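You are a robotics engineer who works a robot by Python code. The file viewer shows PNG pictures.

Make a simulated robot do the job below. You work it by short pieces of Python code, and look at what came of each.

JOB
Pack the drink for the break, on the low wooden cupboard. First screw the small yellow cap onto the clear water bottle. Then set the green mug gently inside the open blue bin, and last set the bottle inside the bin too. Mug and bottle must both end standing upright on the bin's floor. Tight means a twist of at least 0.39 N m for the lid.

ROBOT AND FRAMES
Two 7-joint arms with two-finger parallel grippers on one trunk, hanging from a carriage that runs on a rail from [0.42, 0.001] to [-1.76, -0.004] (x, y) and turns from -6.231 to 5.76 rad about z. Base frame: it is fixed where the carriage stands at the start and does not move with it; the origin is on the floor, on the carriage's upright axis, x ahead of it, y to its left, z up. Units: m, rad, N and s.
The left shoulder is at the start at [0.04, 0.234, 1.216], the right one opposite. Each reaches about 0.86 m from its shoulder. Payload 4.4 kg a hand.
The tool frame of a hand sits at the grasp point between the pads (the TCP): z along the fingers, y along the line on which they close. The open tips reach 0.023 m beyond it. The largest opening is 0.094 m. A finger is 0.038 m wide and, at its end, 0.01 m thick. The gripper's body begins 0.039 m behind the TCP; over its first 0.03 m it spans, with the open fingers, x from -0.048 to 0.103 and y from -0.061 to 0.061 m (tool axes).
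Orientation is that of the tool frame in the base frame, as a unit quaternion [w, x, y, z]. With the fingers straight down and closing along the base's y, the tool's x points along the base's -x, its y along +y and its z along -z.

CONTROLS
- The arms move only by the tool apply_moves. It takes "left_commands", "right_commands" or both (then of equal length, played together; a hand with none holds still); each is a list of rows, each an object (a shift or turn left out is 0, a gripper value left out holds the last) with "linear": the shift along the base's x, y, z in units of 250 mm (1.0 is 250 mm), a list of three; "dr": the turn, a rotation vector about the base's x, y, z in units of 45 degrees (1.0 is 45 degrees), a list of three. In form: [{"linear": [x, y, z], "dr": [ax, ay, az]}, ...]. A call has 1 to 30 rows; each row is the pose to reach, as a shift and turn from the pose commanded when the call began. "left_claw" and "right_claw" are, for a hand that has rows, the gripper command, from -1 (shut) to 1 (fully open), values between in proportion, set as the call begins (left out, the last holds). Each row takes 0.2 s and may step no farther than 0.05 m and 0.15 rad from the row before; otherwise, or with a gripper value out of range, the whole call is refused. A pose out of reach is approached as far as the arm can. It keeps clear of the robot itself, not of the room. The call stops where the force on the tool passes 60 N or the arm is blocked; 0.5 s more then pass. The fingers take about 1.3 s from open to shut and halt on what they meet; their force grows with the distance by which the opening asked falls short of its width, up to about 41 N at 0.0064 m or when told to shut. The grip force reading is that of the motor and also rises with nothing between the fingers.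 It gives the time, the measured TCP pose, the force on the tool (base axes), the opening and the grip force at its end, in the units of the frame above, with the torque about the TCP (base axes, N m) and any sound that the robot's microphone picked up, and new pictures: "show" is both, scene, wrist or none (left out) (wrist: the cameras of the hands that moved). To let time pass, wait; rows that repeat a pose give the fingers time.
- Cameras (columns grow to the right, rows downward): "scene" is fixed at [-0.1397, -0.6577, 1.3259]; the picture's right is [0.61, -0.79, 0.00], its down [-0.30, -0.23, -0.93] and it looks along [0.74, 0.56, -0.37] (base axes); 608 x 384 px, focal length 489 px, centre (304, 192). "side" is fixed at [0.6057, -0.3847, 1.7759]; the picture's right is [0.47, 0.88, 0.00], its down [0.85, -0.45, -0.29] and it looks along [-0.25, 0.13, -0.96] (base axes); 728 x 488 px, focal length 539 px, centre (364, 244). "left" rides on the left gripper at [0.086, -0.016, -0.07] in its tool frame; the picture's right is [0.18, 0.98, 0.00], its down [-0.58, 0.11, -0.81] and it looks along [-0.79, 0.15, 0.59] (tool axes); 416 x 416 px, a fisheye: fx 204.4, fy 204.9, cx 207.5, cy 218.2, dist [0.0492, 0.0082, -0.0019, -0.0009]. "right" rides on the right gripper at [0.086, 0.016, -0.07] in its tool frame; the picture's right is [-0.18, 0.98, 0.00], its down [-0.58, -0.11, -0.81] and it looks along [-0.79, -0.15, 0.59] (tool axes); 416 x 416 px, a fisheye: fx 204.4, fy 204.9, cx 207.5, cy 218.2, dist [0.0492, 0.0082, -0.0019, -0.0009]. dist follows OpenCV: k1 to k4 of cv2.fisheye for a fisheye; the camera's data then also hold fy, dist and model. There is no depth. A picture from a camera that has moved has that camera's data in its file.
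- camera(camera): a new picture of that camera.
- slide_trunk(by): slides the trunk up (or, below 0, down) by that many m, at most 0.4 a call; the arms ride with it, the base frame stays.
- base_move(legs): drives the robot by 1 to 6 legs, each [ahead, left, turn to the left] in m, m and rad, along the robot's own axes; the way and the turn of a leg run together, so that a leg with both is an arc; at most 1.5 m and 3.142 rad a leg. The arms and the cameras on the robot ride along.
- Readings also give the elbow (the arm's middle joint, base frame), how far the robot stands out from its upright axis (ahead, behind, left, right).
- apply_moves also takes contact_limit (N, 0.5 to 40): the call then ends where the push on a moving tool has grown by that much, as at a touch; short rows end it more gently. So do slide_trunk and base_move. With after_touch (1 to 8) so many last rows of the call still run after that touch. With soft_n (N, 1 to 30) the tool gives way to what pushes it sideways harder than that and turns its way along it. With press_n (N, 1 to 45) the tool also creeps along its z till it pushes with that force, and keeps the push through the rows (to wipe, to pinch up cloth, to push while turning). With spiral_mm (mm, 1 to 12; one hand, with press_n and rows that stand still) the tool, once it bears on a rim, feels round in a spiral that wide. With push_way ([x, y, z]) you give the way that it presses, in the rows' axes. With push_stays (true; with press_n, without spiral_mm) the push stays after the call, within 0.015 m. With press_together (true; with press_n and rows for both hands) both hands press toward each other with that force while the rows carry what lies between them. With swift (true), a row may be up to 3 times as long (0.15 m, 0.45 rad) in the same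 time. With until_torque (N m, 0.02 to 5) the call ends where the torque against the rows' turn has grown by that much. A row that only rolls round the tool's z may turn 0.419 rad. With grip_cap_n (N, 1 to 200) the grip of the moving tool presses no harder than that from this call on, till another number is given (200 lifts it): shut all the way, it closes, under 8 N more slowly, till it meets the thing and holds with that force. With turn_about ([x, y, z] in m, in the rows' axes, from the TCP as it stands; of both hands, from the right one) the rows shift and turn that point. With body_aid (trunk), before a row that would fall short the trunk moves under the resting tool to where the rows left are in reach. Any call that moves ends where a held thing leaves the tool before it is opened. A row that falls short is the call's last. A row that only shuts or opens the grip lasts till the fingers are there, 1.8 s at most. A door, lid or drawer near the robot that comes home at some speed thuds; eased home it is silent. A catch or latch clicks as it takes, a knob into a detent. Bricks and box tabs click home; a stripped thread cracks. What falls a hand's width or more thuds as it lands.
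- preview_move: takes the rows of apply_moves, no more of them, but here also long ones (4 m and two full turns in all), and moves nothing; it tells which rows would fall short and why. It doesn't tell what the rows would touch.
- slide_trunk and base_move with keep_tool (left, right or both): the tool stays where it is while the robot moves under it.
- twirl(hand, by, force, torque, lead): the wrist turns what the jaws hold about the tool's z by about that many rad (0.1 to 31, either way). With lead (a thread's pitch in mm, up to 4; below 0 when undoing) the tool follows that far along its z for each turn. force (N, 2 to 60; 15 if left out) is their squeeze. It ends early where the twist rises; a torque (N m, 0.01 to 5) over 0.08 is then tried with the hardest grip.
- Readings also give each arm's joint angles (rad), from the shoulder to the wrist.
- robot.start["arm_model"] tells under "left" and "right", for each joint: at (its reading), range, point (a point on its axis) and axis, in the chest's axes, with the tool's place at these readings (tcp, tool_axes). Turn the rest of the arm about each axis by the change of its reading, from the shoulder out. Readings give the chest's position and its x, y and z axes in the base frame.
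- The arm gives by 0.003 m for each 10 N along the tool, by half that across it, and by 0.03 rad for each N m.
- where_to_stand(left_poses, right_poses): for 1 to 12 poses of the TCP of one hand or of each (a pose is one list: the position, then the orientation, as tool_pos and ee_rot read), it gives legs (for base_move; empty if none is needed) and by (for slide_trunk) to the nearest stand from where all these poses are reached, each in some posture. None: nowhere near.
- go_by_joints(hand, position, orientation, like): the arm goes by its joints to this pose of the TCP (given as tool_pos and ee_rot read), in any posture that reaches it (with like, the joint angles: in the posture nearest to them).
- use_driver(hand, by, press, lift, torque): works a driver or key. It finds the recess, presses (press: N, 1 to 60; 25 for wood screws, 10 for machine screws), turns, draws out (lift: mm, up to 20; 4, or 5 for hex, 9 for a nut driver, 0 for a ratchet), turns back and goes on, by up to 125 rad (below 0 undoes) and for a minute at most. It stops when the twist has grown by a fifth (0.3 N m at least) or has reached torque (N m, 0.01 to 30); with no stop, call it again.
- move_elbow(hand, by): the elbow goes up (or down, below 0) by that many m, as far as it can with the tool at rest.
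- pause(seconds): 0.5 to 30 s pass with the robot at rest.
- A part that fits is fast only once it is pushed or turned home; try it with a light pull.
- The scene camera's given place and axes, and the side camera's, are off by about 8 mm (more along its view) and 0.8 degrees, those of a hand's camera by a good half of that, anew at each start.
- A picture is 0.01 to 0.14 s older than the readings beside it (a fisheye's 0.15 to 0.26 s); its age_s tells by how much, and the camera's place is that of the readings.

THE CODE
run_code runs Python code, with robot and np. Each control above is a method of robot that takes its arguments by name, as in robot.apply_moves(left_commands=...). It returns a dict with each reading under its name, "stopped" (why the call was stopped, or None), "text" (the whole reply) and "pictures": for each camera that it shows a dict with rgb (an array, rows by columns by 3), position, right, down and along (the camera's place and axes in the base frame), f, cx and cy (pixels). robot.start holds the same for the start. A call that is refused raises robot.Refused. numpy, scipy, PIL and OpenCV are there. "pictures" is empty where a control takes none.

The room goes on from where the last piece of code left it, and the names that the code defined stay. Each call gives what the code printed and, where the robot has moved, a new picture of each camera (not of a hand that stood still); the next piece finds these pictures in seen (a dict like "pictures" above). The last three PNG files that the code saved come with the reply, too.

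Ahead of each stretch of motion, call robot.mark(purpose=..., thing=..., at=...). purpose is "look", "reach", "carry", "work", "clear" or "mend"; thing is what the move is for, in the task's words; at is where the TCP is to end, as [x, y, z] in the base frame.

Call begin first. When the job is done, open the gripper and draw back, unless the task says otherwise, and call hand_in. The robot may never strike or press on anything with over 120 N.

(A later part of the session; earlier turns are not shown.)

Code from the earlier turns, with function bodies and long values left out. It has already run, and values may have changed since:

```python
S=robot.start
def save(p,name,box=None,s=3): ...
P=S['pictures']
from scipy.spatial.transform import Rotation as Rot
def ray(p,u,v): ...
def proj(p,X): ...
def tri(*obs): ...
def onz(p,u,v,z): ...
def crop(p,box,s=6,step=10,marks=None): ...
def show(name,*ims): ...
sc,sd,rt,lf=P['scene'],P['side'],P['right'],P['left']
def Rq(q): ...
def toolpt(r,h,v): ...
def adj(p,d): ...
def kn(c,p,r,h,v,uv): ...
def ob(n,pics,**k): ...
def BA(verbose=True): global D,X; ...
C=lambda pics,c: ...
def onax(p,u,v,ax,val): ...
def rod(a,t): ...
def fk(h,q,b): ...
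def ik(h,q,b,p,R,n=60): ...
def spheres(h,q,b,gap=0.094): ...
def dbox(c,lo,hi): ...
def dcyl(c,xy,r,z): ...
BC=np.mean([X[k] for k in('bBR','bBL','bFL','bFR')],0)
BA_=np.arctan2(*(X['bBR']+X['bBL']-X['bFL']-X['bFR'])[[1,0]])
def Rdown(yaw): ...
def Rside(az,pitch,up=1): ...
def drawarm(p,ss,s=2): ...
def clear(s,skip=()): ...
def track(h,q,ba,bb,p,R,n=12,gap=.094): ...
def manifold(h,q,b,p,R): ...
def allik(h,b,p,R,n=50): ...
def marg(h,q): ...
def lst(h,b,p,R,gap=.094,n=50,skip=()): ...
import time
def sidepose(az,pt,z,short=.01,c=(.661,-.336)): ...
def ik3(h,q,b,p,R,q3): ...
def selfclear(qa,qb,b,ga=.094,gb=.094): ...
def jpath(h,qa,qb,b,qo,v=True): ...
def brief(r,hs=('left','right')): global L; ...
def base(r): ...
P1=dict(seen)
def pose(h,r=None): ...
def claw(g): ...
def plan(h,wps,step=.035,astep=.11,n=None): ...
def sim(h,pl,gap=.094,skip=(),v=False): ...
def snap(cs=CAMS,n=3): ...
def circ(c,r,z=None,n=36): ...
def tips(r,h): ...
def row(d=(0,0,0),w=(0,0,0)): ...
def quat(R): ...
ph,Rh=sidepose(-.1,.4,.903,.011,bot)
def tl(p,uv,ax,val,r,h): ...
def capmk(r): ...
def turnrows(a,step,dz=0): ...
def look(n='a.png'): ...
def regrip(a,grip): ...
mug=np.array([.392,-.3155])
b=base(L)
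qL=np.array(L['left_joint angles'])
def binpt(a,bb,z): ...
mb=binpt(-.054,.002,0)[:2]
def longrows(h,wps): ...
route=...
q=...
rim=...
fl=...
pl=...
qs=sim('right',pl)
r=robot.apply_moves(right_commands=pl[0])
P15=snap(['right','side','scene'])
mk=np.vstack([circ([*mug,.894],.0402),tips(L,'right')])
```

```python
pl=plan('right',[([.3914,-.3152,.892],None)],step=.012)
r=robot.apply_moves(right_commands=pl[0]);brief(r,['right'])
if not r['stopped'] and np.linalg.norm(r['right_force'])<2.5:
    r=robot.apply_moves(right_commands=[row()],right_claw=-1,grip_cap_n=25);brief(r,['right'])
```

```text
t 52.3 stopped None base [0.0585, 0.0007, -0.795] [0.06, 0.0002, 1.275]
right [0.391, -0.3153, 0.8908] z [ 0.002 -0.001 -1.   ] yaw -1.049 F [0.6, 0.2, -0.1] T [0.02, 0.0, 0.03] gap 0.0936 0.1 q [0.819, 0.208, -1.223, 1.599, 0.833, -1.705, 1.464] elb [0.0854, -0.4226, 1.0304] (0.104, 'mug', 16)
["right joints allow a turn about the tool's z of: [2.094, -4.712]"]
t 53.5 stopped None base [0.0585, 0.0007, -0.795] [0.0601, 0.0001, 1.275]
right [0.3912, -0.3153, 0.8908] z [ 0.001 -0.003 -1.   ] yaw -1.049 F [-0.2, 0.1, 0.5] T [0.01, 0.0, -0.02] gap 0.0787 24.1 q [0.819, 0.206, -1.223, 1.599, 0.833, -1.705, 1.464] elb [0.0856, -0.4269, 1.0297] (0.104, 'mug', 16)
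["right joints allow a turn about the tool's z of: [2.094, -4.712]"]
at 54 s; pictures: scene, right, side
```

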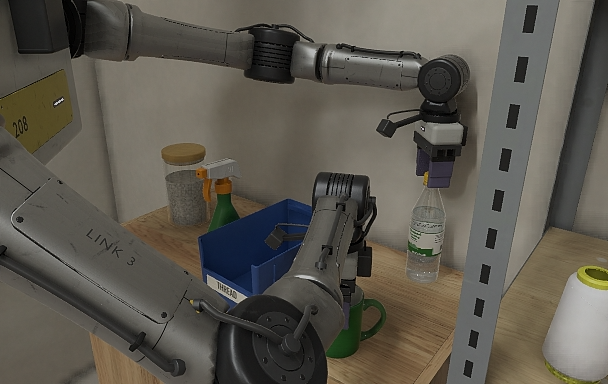

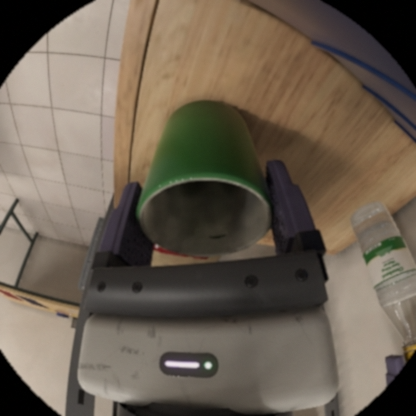

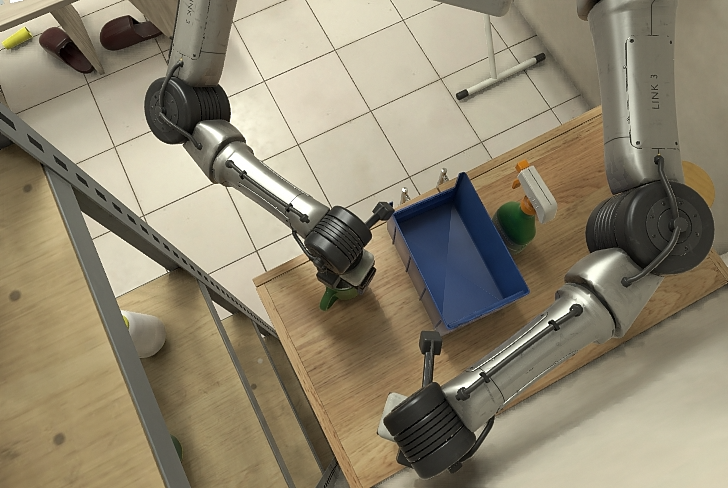

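```python
P16=snap(['right'])
robot.mark(purpose='carry',thing='green mug',at=[*mb,.895])
pl=plan('right',[([.3915,-.313,.975],None),([.394,-.275,1.041],Rdown(-.97)),([.401,-.15,1.043],Rdown(-.8)),([*mb,1.018],Rdown(-.8))],step=.024);qs=sim('right',pl,.079,skip=('mug','bin'))
print(pl[1]);pv=robot.preview_move(right_commands=pl[0]);print(pv['text'])
if 'every row' in pv['text']:
    r=robot.apply_moves(right_commands=pl[0]);brief(r,['right'])
    time.sleep(.8);P17=snap(['right','side','scene']);S17=L
    foot=circ([*L['right_tool_pos'][:2],.803],.04)
    show('a.png',crop(C(P17,'right'),(90,20,330,280),3,marks=np.vstack([rim,fl,foot])),crop(C(P17,'side'),(370,110,570,345),4,marks=np.vstack([rim,fl,foot])))
```

```text
right 16 rows; worst (0.051, 'spray', 27) err 0.0 end q [ 0.96  -0.133 -1.317  1.765  0.993 -1.965  1.705]
[[ 0.391 -0.315  0.904]
 [ 0.391 -0.315  0.92 ]
 [ 0.391 -0.315  0.938]
 [ 0.391 -0.314  0.958]
 [ 0.392 -0.313  0.979]
 [ 0.392 -0.306  1.004]
 [ 0.393 -0.292  1.029]
 [ 0.394 -0.276  1.041]
 [ 0.395 -0.257  1.042]
 [ 0.397 -0.232  1.042]
 [ 0.398 -0.206  1.043]
 [ 0.399 -0.181  1.043]
 [ 0.4   -0.161  1.043]
 [ 0.401 -0.147  1.042]
 [ 0.402 -0.137  1.031]
 [ 0.402 -0.129  1.018]]
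every row is in reach
t 55.4 stopped stopped in row 8 (right hand): the held thing left the tool; the commanded pose is now the measured one base [0.0585, 0.0007, -0.795] [0.0598, 0.0002, 1.2747]
right [0.3946, -0.2875, 1.0315] z [ 0.001  0.002 -1.   ] yaw -0.997 F [0.2, -0.7, 0.2] T [-0.02, 0.0, 0.01] gap 0.0669 0.1 q [1.21, 0.218, -1.388, 1.787, 1.243, -1.737, 1.717] elb [0.135, -0.4758, 1.1489] (0.073, 'shelf', 9)
["right joints allow a turn about the tool's z of: [1.396, -4.712]", 'stopped in row 8 (right hand): the held thing left the tool; the commanded pose is now the measured one']
at 57 s; pictures: scene, right, side, a.png
```

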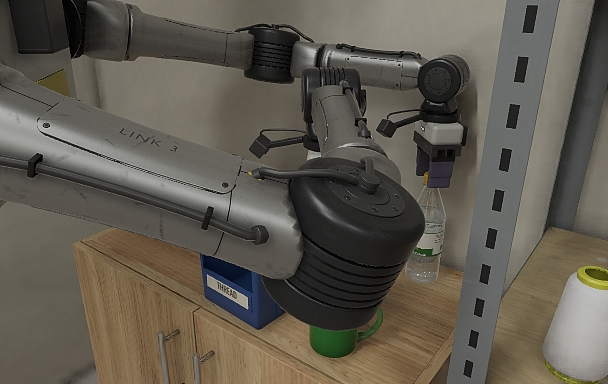

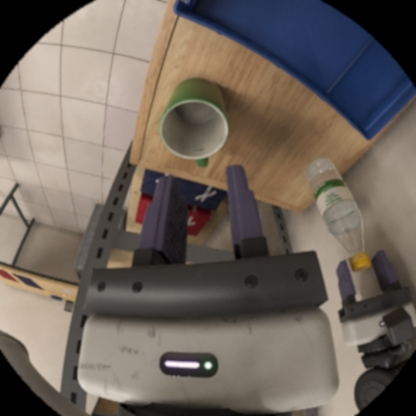

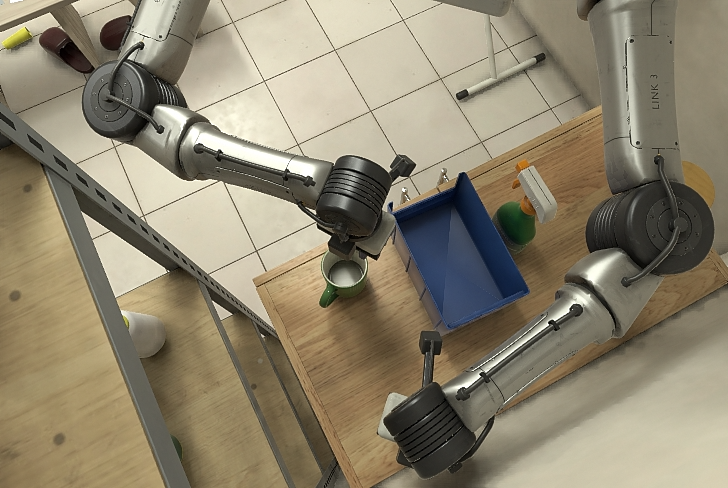

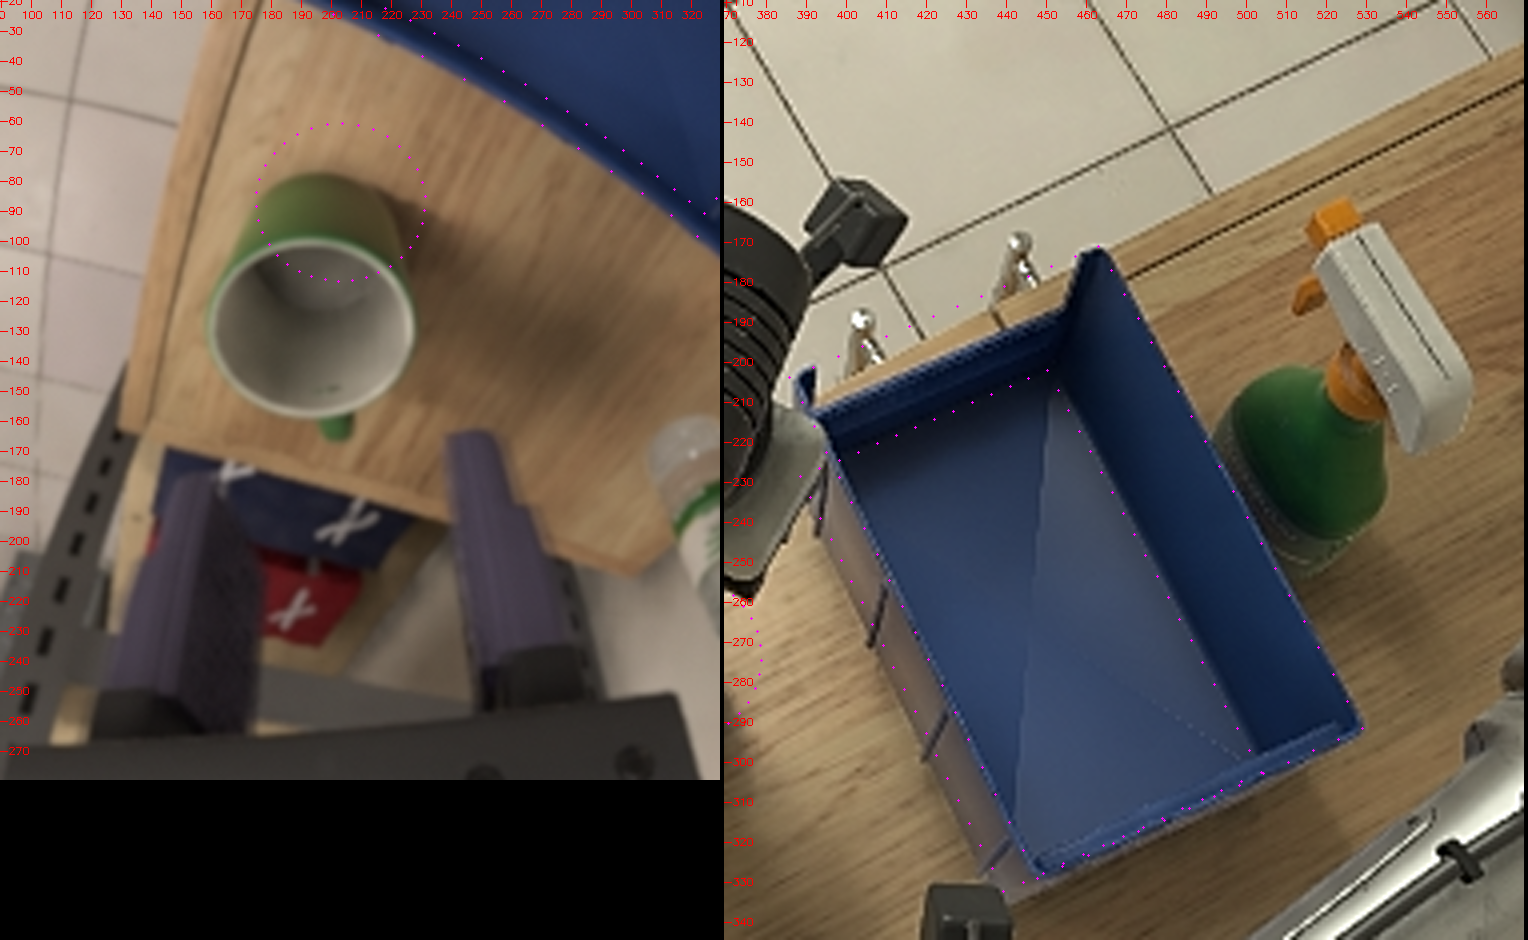

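```python
print(L['text'])
P18=snap(['right','side','scene'])
mk=np.vstack([circ([*mug,.894],.0402)])
show('a.png',crop(C(P18,'right'),(140,60,260,180),6,marks=mk),crop(C(P18,'side'),(300,230,390,320),8,marks=mk))
show('b.png',crop(C(P18,'scene'),(295,265,400,370),6),crop(sc,(295,265,400,370),6),crop(P16['right'],(90,80,330,280),3))
print('camera low corner',onax(C(P,'scene'),316,77,0,.19),onax(C(P,'scene'),316,77,0,.2),S['right_tool_pos'])
```

```text
time_s: 55.4
left_tool_pos: [0.6603, -0.3363, 1.0249]
left_ee_rot: [0.001, 0.394, 0.919, 0.001]
left_force: [1.2, 0.4, 0.6]
left_torque: [-0.02, 0.01, -0.03]
left_finger_gap: 0.0503
left_grip_force: 0.1
left_joint angles: [1.349, 0.429, -1.407, 1.1, 1.356, -1.545, 0.637]
left_elbow: [0.588, -0.0187, 1.2038]
right_tool_pos: [0.3946, -0.2875, 1.0315]
right_ee_rot: [0.0, 0.478, 0.878, 0.001]
right_force: [0.2, -0.7, 0.2]
right_torque: [-0.02, 0.0, 0.01]
right_finger_gap: 0.0669
right_grip_force: 0.1
right_joint angles: [1.21, 0.218, -1.388, 1.787, 1.243, -1.737, 1.717]
right_elbow: [0.135, -0.4758, 1.1489]
right joints allow a turn about the tool's z of: [1.396, -4.712]
trunk travel left (down, up): [-0.413, 0.357]
robot x, y, heading: [0.0585, 0.0007, -0.795]
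stands out: [0.716, 0.094, 0.439, 0.344]
chest position: [0.0598, 0.0002, 1.2747]
chest axes: [[0.7052, -0.709, -0.0002], [0.709, 0.7052, -0.0001], [0.0002, -0.0001, 1.0]]
stopped in row 8 (right hand): the held thing left the tool; the commanded pose is now the measured one
camera low corner [ 0.19  -0.412  1.256] [ 0.2   -0.405  1.254] [0.2877, -0.4232, 1.1905]
at 57 s; pictures: a.png, b.png
```

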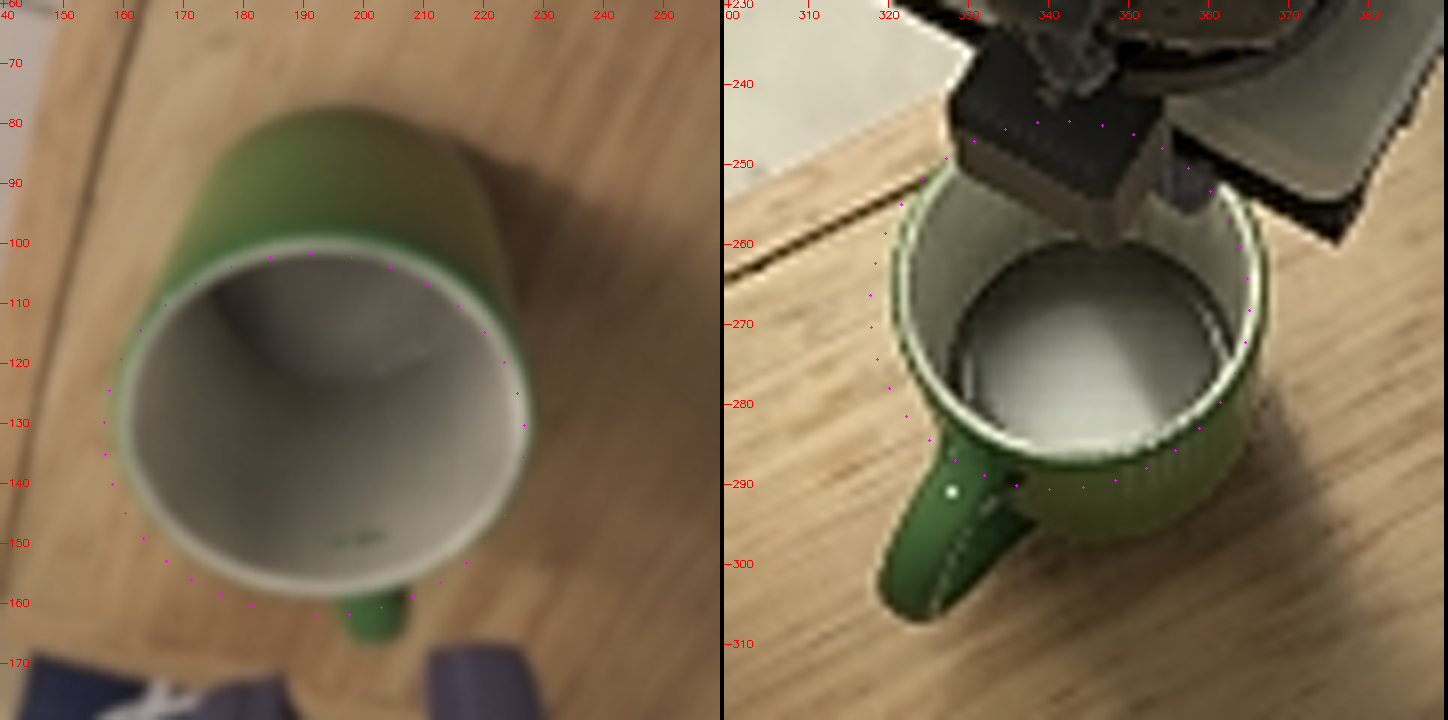

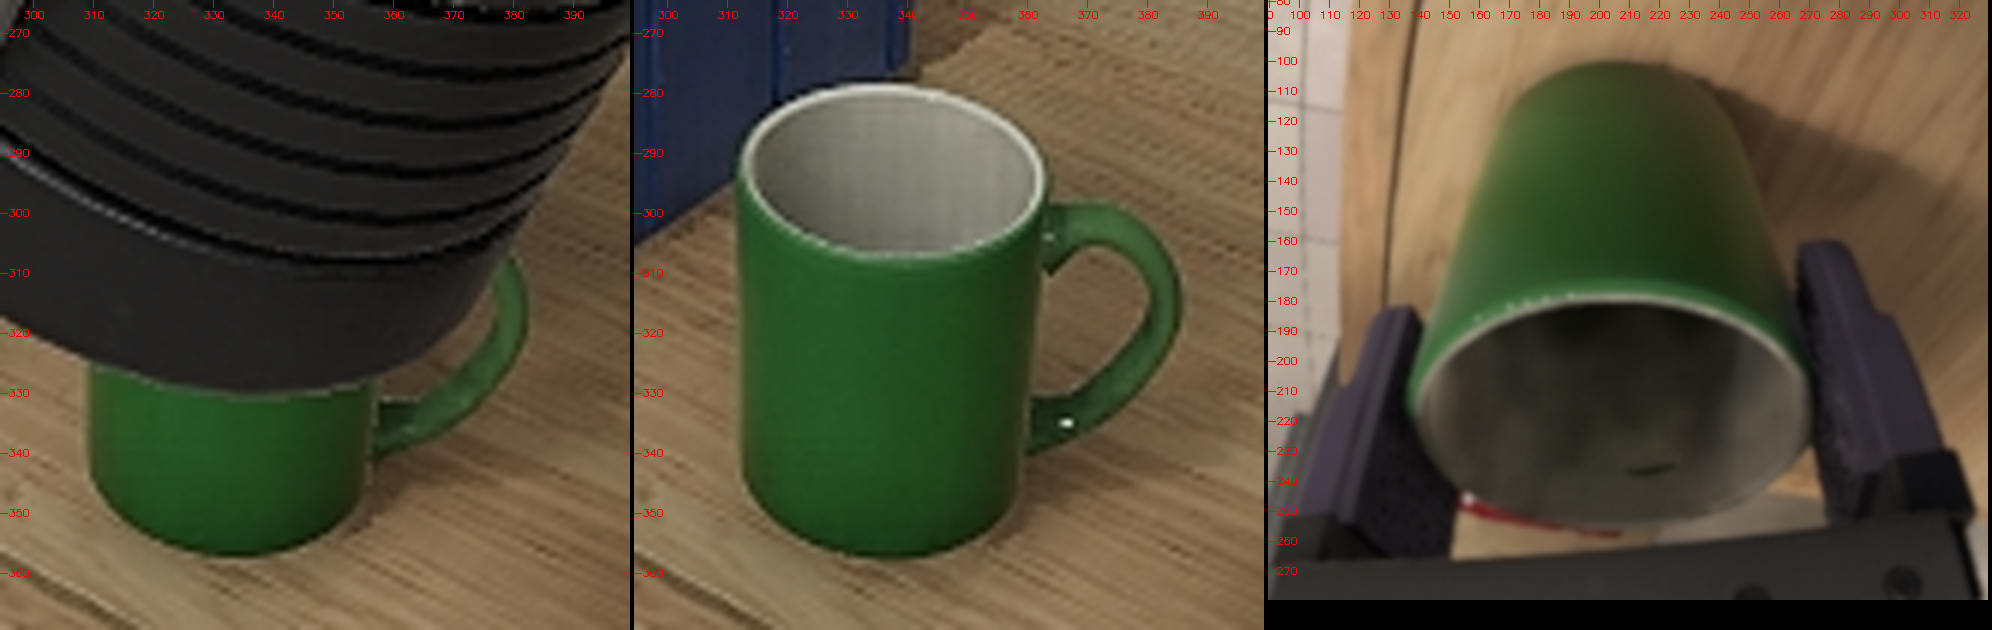

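```python
mug=np.array([.3897,-.310])
robot.mark(purpose='mend',thing='green mug',at=[*mug,.875])
pl=plan('right',[([*mug,.938],Rdown(-.95))],n=7)
r=robot.apply_moves(right_commands=pl[0],right_claw=1,grip_cap_n=200);brief(r,['right'])
time.sleep(.8)
P19=snap(['right','side']);S19=L
mk=np.vstack([circ([*L['right_tool_pos'][:2],.894],.0402),tips(L,'right')])
show('a.png',crop(C(P19,'right'),(90,50,330,280),4,marks=mk),crop(C(P19,'side'),(290,215,390,320),6,marks=mk))
```

```text
t 59.3 stopped None base [0.0585, 0.0007, -0.795] [0.06, 0.0002, 1.2749]
right [0.3898, -0.3086, 0.9369] z [-0.002  0.001 -1.   ] yaw -0.951 F [-1.1, -0.8, -0.1] T [-0.01, -0.01, 0.02] gap 0.0939 0.0 q [1.087, 0.258, -1.473, 1.686, 1.107, -1.592, 1.562] elb [0.1094, -0.4733, 1.1063] (0.08, 'shelf', 10)
["right joints allow a turn about the tool's z of: [1.745, -4.712]"]
at 59 s; pictures: scene, right, side, a.png
```

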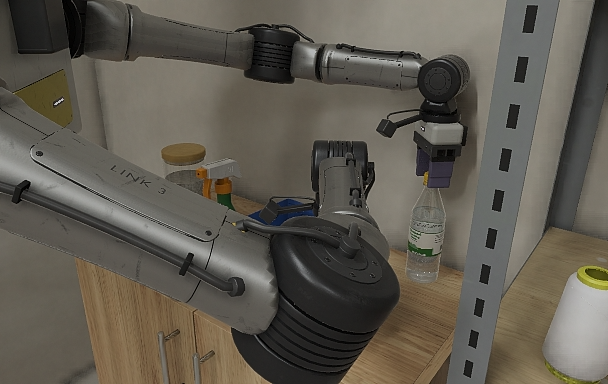

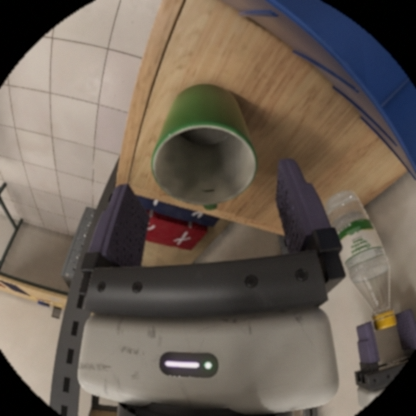

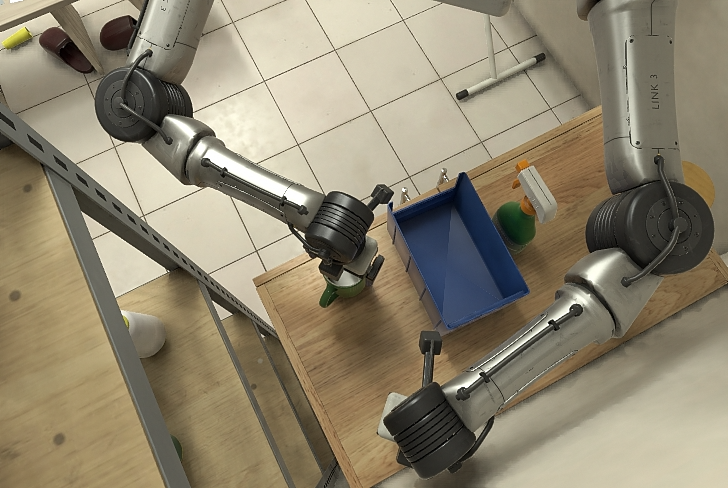

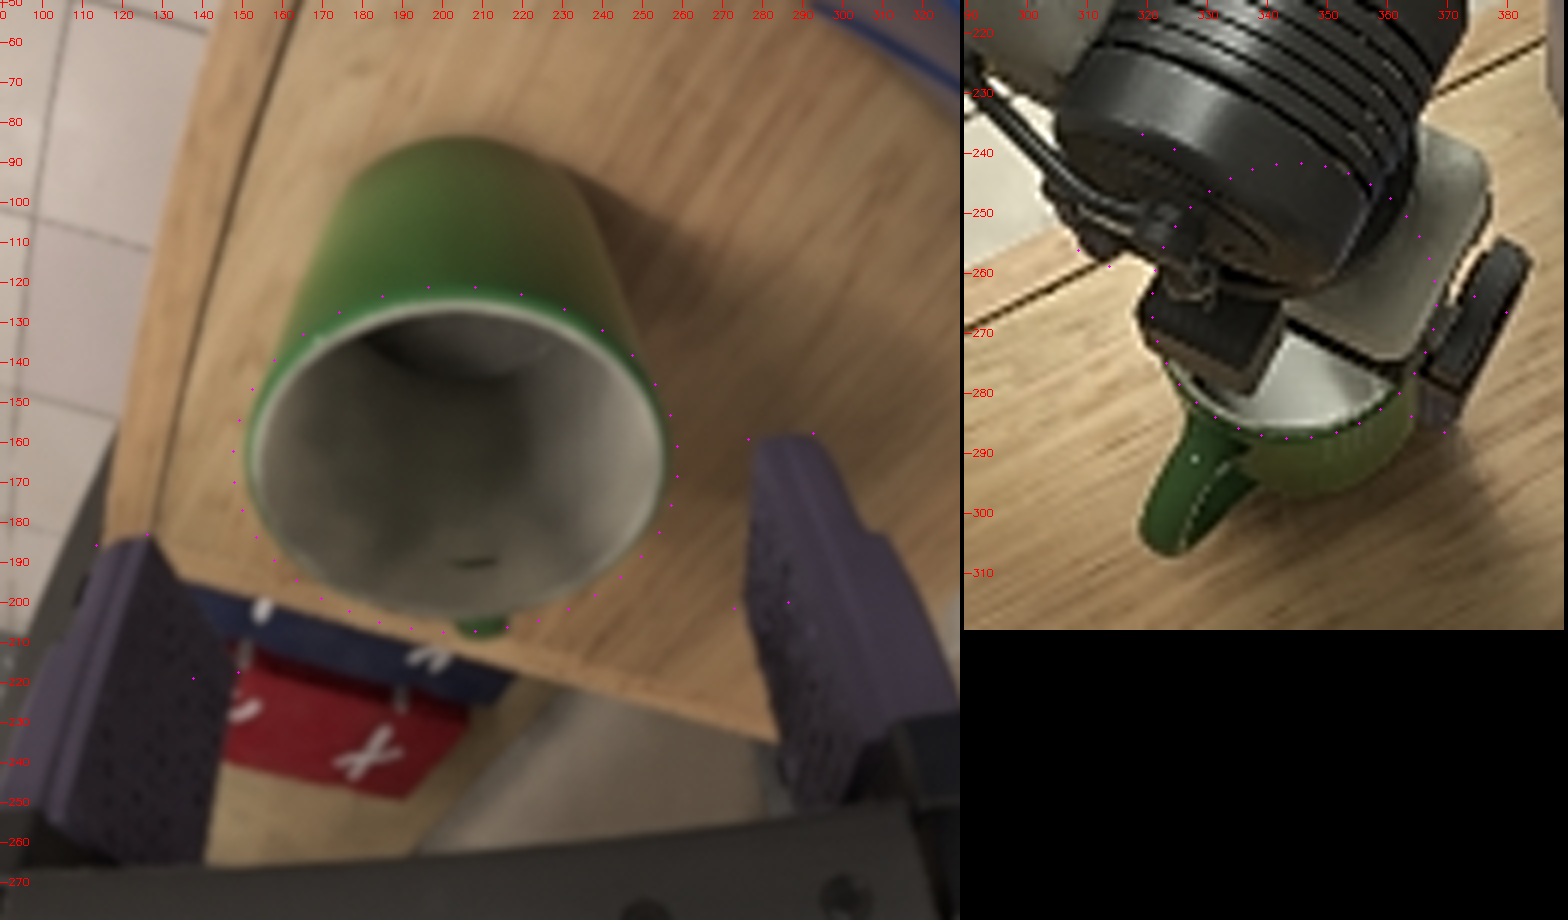

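```python
pl=plan('right',[([.3898,-.3090,.876],None)],step=.014)
r=robot.apply_moves(right_commands=pl[0]);brief(r,['right'])
assert not r['stopped'] and np.linalg.norm(r['right_force'])<2.5
r=robot.apply_moves(right_commands=[row()],right_claw=-1);brief(r,['right']);zg=r['right_tool_pos'][2]
time.sleep(.4);Pa=snap(['right'])
robot.mark(purpose='carry',thing='green mug',at=[*mb,.88])
r=robot.apply_moves(right_commands=[row([0,0,z]) for z in(.002,.006,.011,.015)]);brief(r,['right'])
time.sleep(1.0);Pb=snap(['right'])
show('a.png',crop(Pa['right'],(110,90,300,280),4),crop(Pb['right'],(110,90,300,280),4))
```

```text
t 60.9 stopped None base [0.0585, 0.0007, -0.795] [0.0606, -0.0003, 1.2741]
right [0.39, -0.3097, 0.8786] z [-0.002  0.001 -1.   ] yaw -0.951 F [0.2, -0.3, 0.5] T [0.0, 0.0, 0.02] gap 0.0939 0.2 q [1.023, 0.243, -1.531, 1.585, 1.038, -1.489, 1.517] elb [0.1001, -0.4598, 1.0829] (0.088, 'shelf', 10)
["right joints allow a turn about the tool's z of: [2.269, -4.712]"]
t 62.2 stopped None base [0.0585, 0.0007, -0.795] [0.0606, -0.0004, 1.2741]
right [0.3899, -0.3101, 0.8786] z [ 0.001  0.002 -1.   ] yaw -0.951 F [0.0, -0.2, 0.1] T [0.04, -0.05, -0.01] gap 0.0788 40.9 q [1.023, 0.244, -1.531, 1.587, 1.037, -1.485, 1.517] elb [0.1035, -0.4605, 1.0821] (0.088, 'shelf', 10)
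["right joints allow a turn about the tool's z of: [2.269, -4.712]"]
t 63.3 stopped None base [0.0585, 0.0007, -0.795] [0.0605, -0.0004, 1.2741]
right [0.3898, -0.3103, 0.8927] z [-0.002  0.001 -1.   ] yaw -0.951 F [0.0, 1.0, -2.7] T [0.04, 0.02, 0.02] gap 0.0788 40.9 q [1.038, 0.25, -1.515, 1.614, 1.052, -1.515, 1.527] elb [0.1041, -0.4663, 1.0878] (0.086, 'shelf', 10)
["right joints allow a turn about the tool's z of: [2.269, -4.712]"]
at 63 s; pictures: scene, right, side, a.png
```

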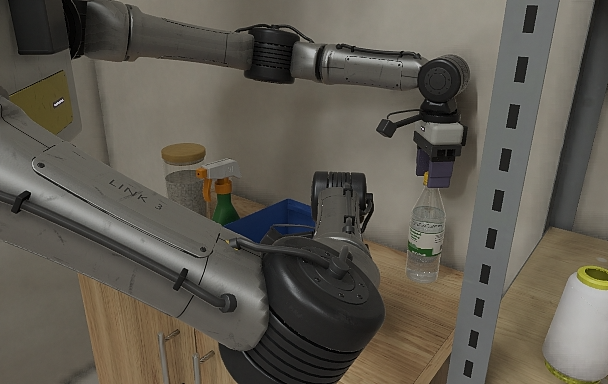

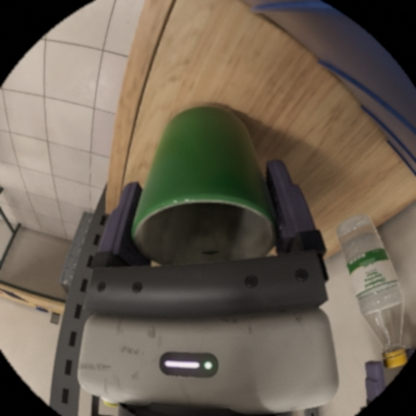

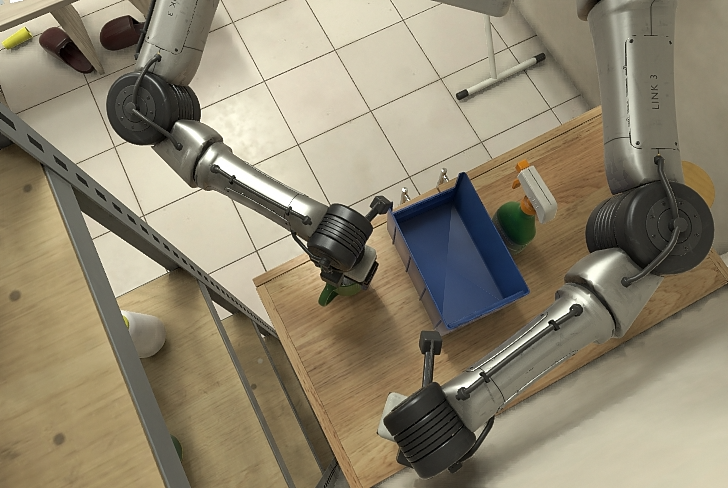

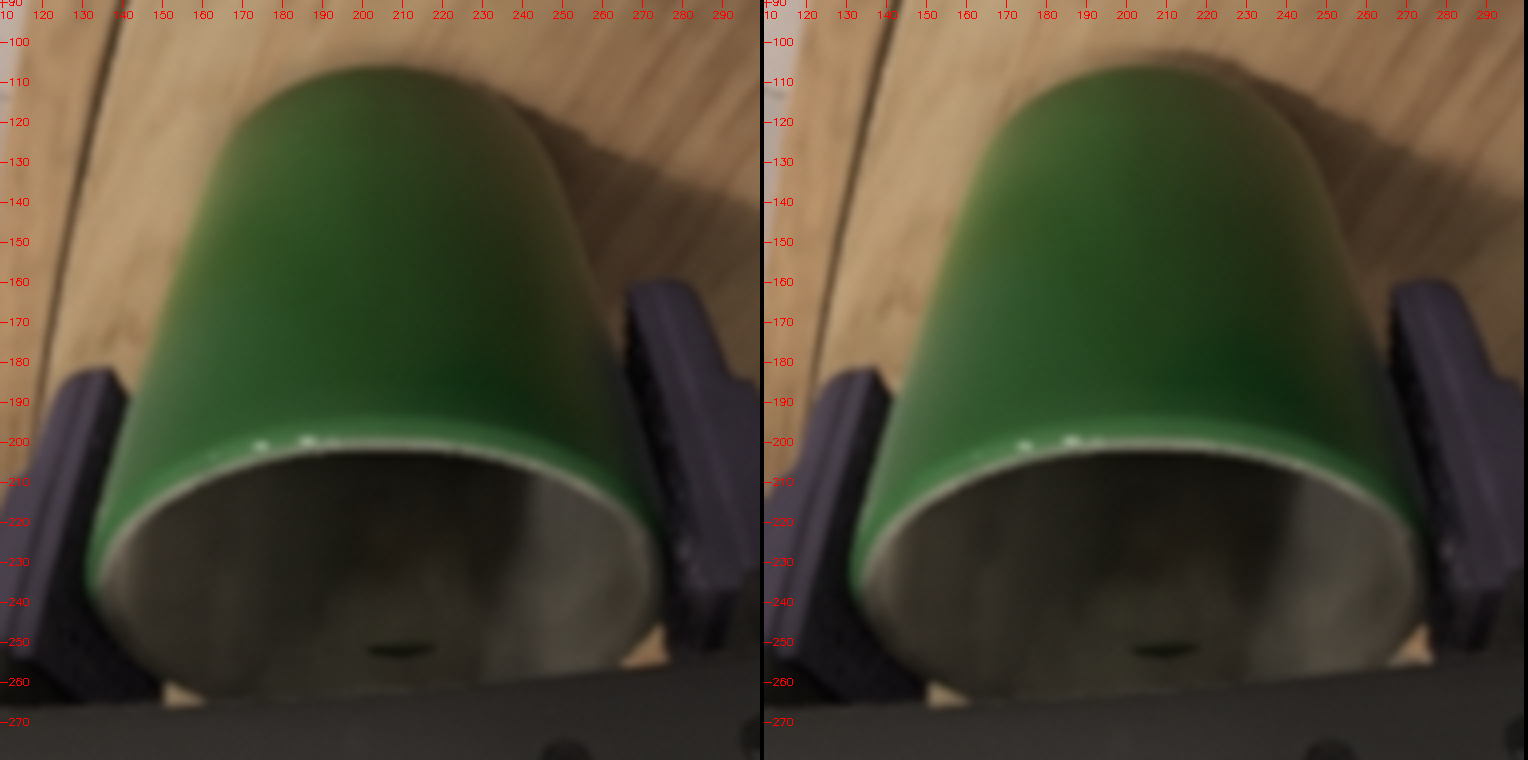

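```python
mb=binpt(-.050,.002,0)[:2]
robot.mark(purpose='carry',thing='green mug',at=[*mb,.882])
pl=plan('right',[([.390,-.308,.965],None),([.394,-.275,1.028],Rdown(-.88)),([.404,-.15,1.03],Rdown(-.72)),([*mb,1.005],Rdown(-.72))],step=.02)
pv=robot.preview_move(right_commands=pl[0]);print(pv['text'])
if 'every row' in pv['text']:
    r=robot.apply_moves(right_commands=pl[0]);brief(r,['right'])
    time.sleep(.6);P20=snap(['right','side','scene']);S20=L
    foot=circ([*L['right_tool_pos'][:2],.803],.04)
    show('a.png',crop(C(P20,'right'),(90,20,330,280),3,marks=np.vstack([rim,fl,foot])),crop(C(P20,'side'),(370,110,570,345),4,marks=np.vstack([rim,fl,foot])))
```

```text
every row is in reach
t 67.3 stopped None base [0.0585, 0.0007, -0.795] [0.0606, -0.0002, 1.2765]
right [0.4056, -0.1296, 1.0057] z [ 0.002 -0.001 -1.   ] yaw -0.726 F [0.0, -0.9, -3.3] T [-0.02, 0.02, 0.03] gap 0.0788 40.7 q [1.208, -0.093, -1.564, 1.742, 1.216, -1.67, 1.749] elb [0.2151, -0.3913, 1.1439] (0.086, 'shelf', 7)
["right joints allow a turn about the tool's z of: [1.396, -4.712]"]
at 67 s; pictures: scene, right, side, a.png
```

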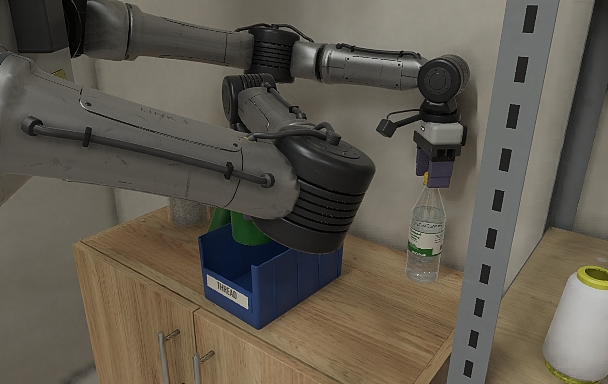

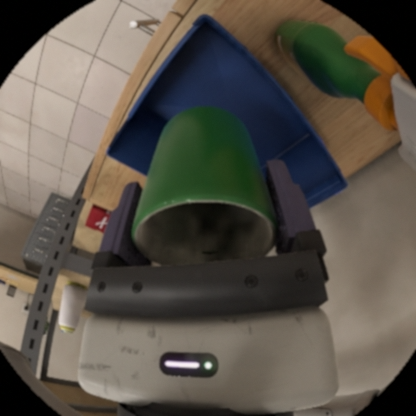

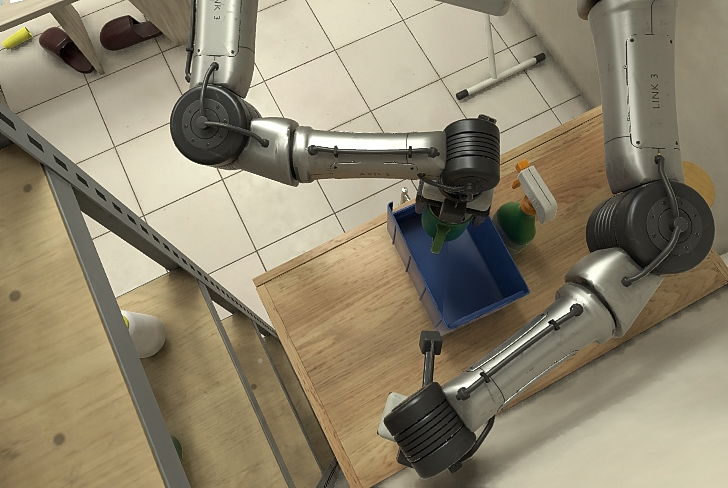

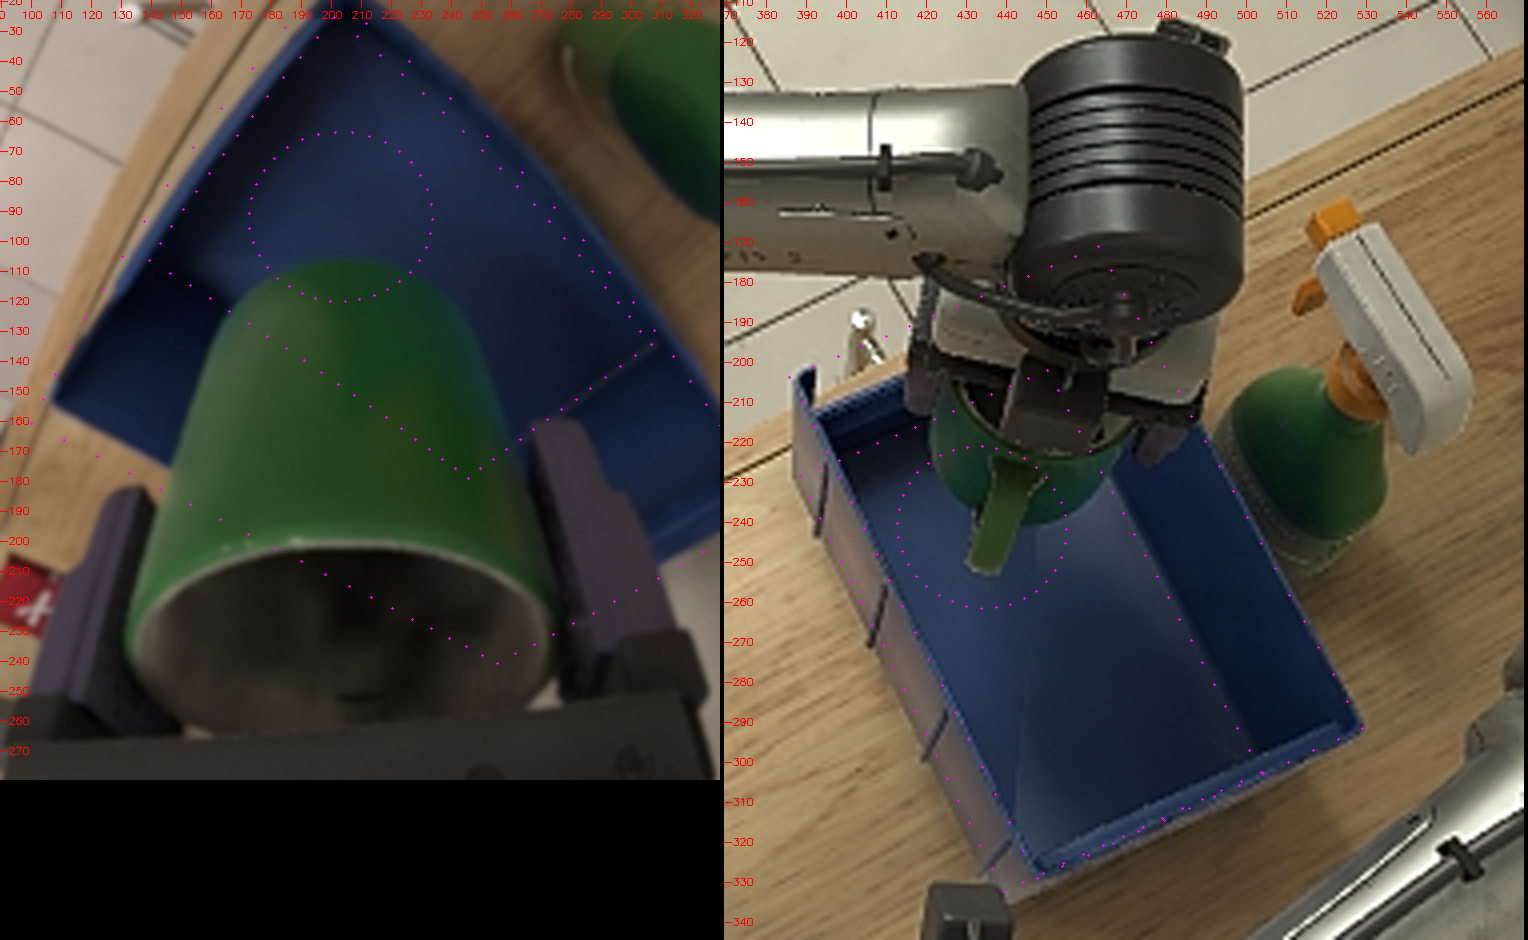

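```python
print(onz(C(P20,'side'),431,252,.99),binpt(0,-.069,0))
pl=plan('right',[([*mb,.897],None)],step=.017)
r=robot.apply_moves(right_commands=pl[0]);brief(r,['right'])
assert not r['stopped'] and r['right_force'][2]<-1.5
r=robot.apply_moves(right_commands=[row([0,0,-z]) for z in np.arange(.002,.0245,.002)],contact_limit=2.8);brief(r,['right'])
```

```text
[ 0.457 -0.191  0.99 ] [ 0.452 -0.203  0.   ]
t 69.3 stopped None base [0.0585, 0.0007, -0.795] [0.0598, 0.0001, 1.275]
right [0.4057, -0.1289, 0.896] z [ 0.002 -0.001 -1.   ] yaw -0.726 F [-0.2, 0.2, -3.2] T [0.02, 0.04, 0.01] gap 0.0788 41.0 q [1.073, -0.091, -1.709, 1.595, 1.068, -1.501, 1.674] elb [0.1958, -0.3756, 1.0935] (0.054, 'spray', 16)
["right joints allow a turn about the tool's z of: [1.745, -4.712]"]
t 71.6 stopped stopped in row 9 (right hand): the force on the tool changed by as much as was asked; the commanded pose now lies on the row's line, as far along as the tool got base [0.0585, 0.0007, -0.795] [0.0598, 0.0001, 1.275]
right [0.4071, -0.1283, 0.8809] z [ 0.002 -0.001 -1.   ] yaw -0.726 F [-0.4, -0.3, -3.1] T [0.04, 0.03, 0.01] gap 0.0788 40.5 q [1.051, -0.093, -1.724, 1.571, 1.049, -1.482, 1.663] elb [0.1942, -0.3737, 1.09] (0.05, 'spray', 16)
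["right joints allow a turn about the tool's z of: [1.745, -4.712]", "stopped in row 9 (right hand): the force on the tool changed by as much as was asked; the commanded pose now lies on the row's line, as far along as the tool got"]
at 72 s; pictures: scene, right, side
```

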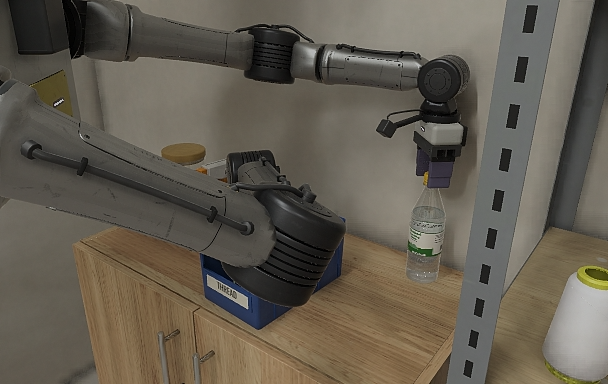

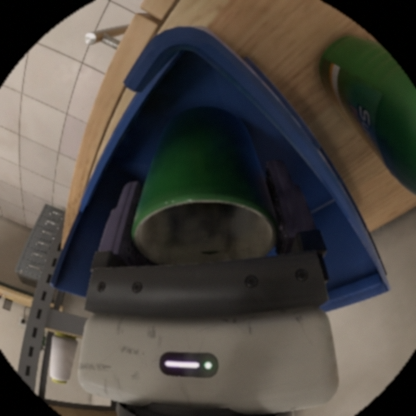

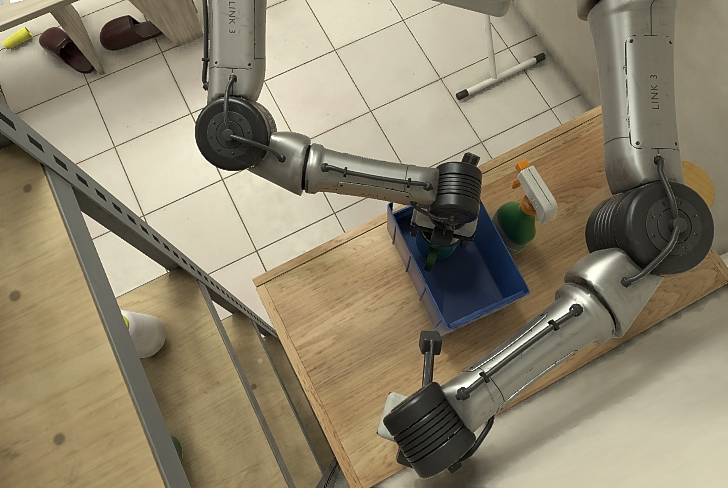

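```python
r=robot.apply_moves(right_commands=[row([0,0,-.0007]),row([0,0,-.0014])]);brief(r,['right'])
if r['right_force'][2]>-1.6:
    robot.mark(purpose='clear',thing='green mug',at=[.27,-.29,1.03])
    r=robot.apply_moves(right_commands=[row()],right_claw=claw(.09));brief(r,['right'])
b=base(L);qL=np.array(L['left_joint angles'])
p0=np.array(L['right_tool_pos'])
plr=plan('right',[([p0[0],p0[1],.945],None),([p0[0]-.004,p0[1]-.004,.985],None),([.34,-.21,1.02],None),([.27,-.29,1.02],None)],step=.027);qs=sim('right',plr,.09,skip=('bin','mug'));print(plr[1])
print(robot.preview_move(right_commands=plr[0])['text'])
bb=binpt(.057,.006,0)[:2];print(bb)
route=[([.66,-.336,1.1],Rdown(-.81)),([.64,-.31,1.175],Rdown(-.81)),([*bb,1.175],Rdown(-.81)),([*bb,1.028],Rdown(-.81))]
print(robot.preview_move(left_commands=longrows('left',route))['text'])
q=qL
for p,R in route:
    q,e,w=track('left',q,b,b,p,R);print(np.array(p),q,e,w,clear(spheres('left',q,b,.04)),fk('left',q,b)[2][3],selfclear(q,qs[-1],b,.05),min(clear(spheres('left',x,b)[:14]) for x in allik('left',b,p,R,25)))
```

```text
t 72.1 stopped None base [0.0585, 0.0007, -0.795] [0.0597, 0.0002, 1.2751]
right [0.4076, -0.1288, 0.8808] z [ 0.002 -0.001 -1.   ] yaw -0.726 F [-0.8, -0.5, -0.7] T [0.06, 0.08, 0.01] gap 0.0788 40.6 q [1.051, -0.093, -1.723, 1.569, 1.051, -1.482, 1.662] elb [0.1942, -0.3737, 1.09] (0.05, 'spray', 16)
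["right joints allow a turn about the tool's z of: [1.745, -4.712]"]
t 73.1 stopped None base [0.0585, 0.0007, -0.795] [0.0598, 0.0001, 1.2751]
right [0.4058, -0.1305, 0.8799] z [ 0.002 -0.001 -1.   ] yaw -0.726 F [-0.7, 0.4, -0.4] T [-0.01, 0.02, 0.0] gap 0.0899 0.1 q [1.049, -0.091, -1.724, 1.569, 1.047, -1.48, 1.66] elb [0.1933, -0.3748, 1.0873] (0.051, 'spray', 16)
["right joints allow a turn about the tool's z of: [1.745, -4.712]"]
right 14 rows; worst (0.037, 'spray', 20) err 0.0 end q [ 1.229  0.479 -1.515  2.206  1.263 -1.665  1.634]
[[ 0.406 -0.131  0.894]
 [ 0.406 -0.131  0.913]
 [ 0.406 -0.131  0.934]
 [ 0.405 -0.131  0.959]
 [ 0.402 -0.134  0.984]
 [ 0.394 -0.144  0.998]
 [ 0.377 -0.165  1.01 ]
 [ 0.357 -0.19   1.018]
 [ 0.338 -0.212  1.02 ]
 [ 0.322 -0.231  1.02 ]
 [ 0.306 -0.249  1.02 ]
 [ 0.292 -0.265  1.02 ]
 [ 0.28  -0.279  1.02 ]
 [ 0.27  -0.29   1.02 ]]
every row is in reach
[ 0.513 -0.132]
every row is in reach
[ 0.66  -0.336  1.1  ] [ 1.448  0.458 -1.371  1.152  1.41  -1.658  0.661] 0.0 (0.017, 'wall', 16) (0.017, 'wall', 16) [ 0.597 -0.016  1.239] 0.236 (0.045, 'wall', 13)
[ 0.64  -0.31   1.175] [ 1.536  0.532 -1.325  1.32   1.484 -1.784  0.761] 0.0 (0.019, 'wall', 16) (0.037, 'wall', 16) [0.609 0.009 1.271] 0.226 (0.055, 'wall', 13)
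[ 0.513 -0.132  1.175] [ 1.464  0.949 -1.242  2.198  1.663 -1.803  1.235] 0.0 (0.039, 'wall', 7) (0.04, 'wall', 7) [0.63  0.164 1.259] 0.186 (0.041, 'wall', 7)
[ 0.513 -0.132  1.028] [ 1.206  0.962 -1.402  2.182  1.326 -1.58   1.186] 0.0 (0.041, 'wall', 7) (0.05, 'wall', 7) [0.62  0.177 1.195] 0.173 (0.05, 'wall', 7)
at 73 s; pictures: scene, right, side
```

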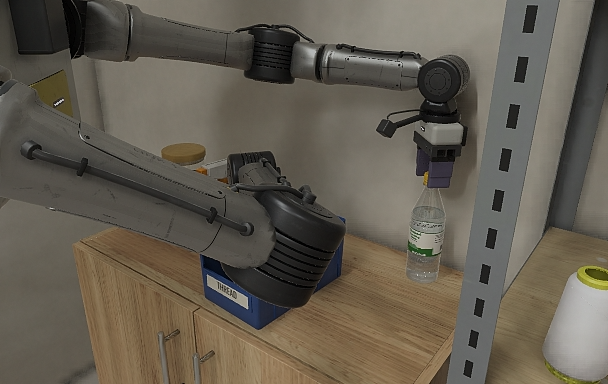

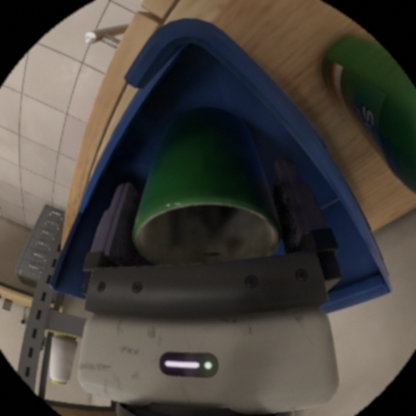

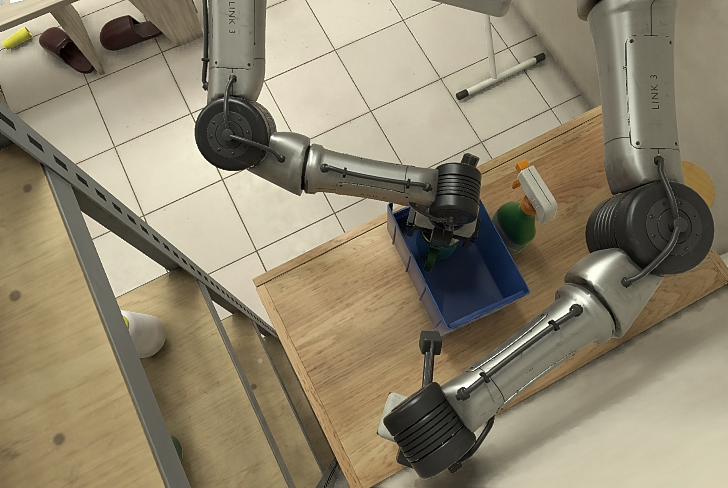

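```python
plr=plan('right',[([p0[0]+.001,p0[1]+.001,.895],None),([p0[0]+.001,p0[1]+.001,.95],None),([p0[0]-.004,p0[1]-.004,.985],None),([.34,-.21,1.02],None),([.27,-.29,1.02],None)],step=.025)
r=robot.apply_moves(right_commands=plr[0]);brief(r)
time.sleep(.6);P21=snap(['left','right','side','scene']);S21=L
mk=np.vstack([rim,circ([*bb,.803],.032),circ([*mb,.897],.04)])
show('a.png',crop(C(P21,'side'),(370,160,570,345),5,marks=mk),crop(C(P21,'left'),(140,90,290,240),5))
```

```text
t 76.6 stopped None base [0.0585, 0.0007, -0.795] [0.06, 0.0002, 1.2749]
left [0.6608, -0.3362, 1.0251] z [ 0.003  0.001 -1.   ] yaw -0.81 F [0.2, 0.2, 0.7] T [0.03, 0.04, 0.0] gap 0.0503 0.0 q [1.351, 0.429, -1.405, 1.1, 1.358, -1.545, 0.637] elb [0.5857, -0.0162, 1.2054] (0.019, 'wall', 16)
right [0.2708, -0.2885, 1.0215] z [ 0.005  0.002 -1.   ] yaw -0.724 F [-0.3, 0.6, 0.8] T [-0.01, 0.01, 0.02] gap 0.0899 0.0 q [1.225, 0.482, -1.504, 2.211, 1.267, -1.672, 1.639] elb [0.0481, -0.5264, 1.1625] (0.118, 'shelf', 11)
["right joints allow a turn about the tool's z of: [1.396, -4.712]"]
at 77 s; pictures: scene, right, side, a.png
```

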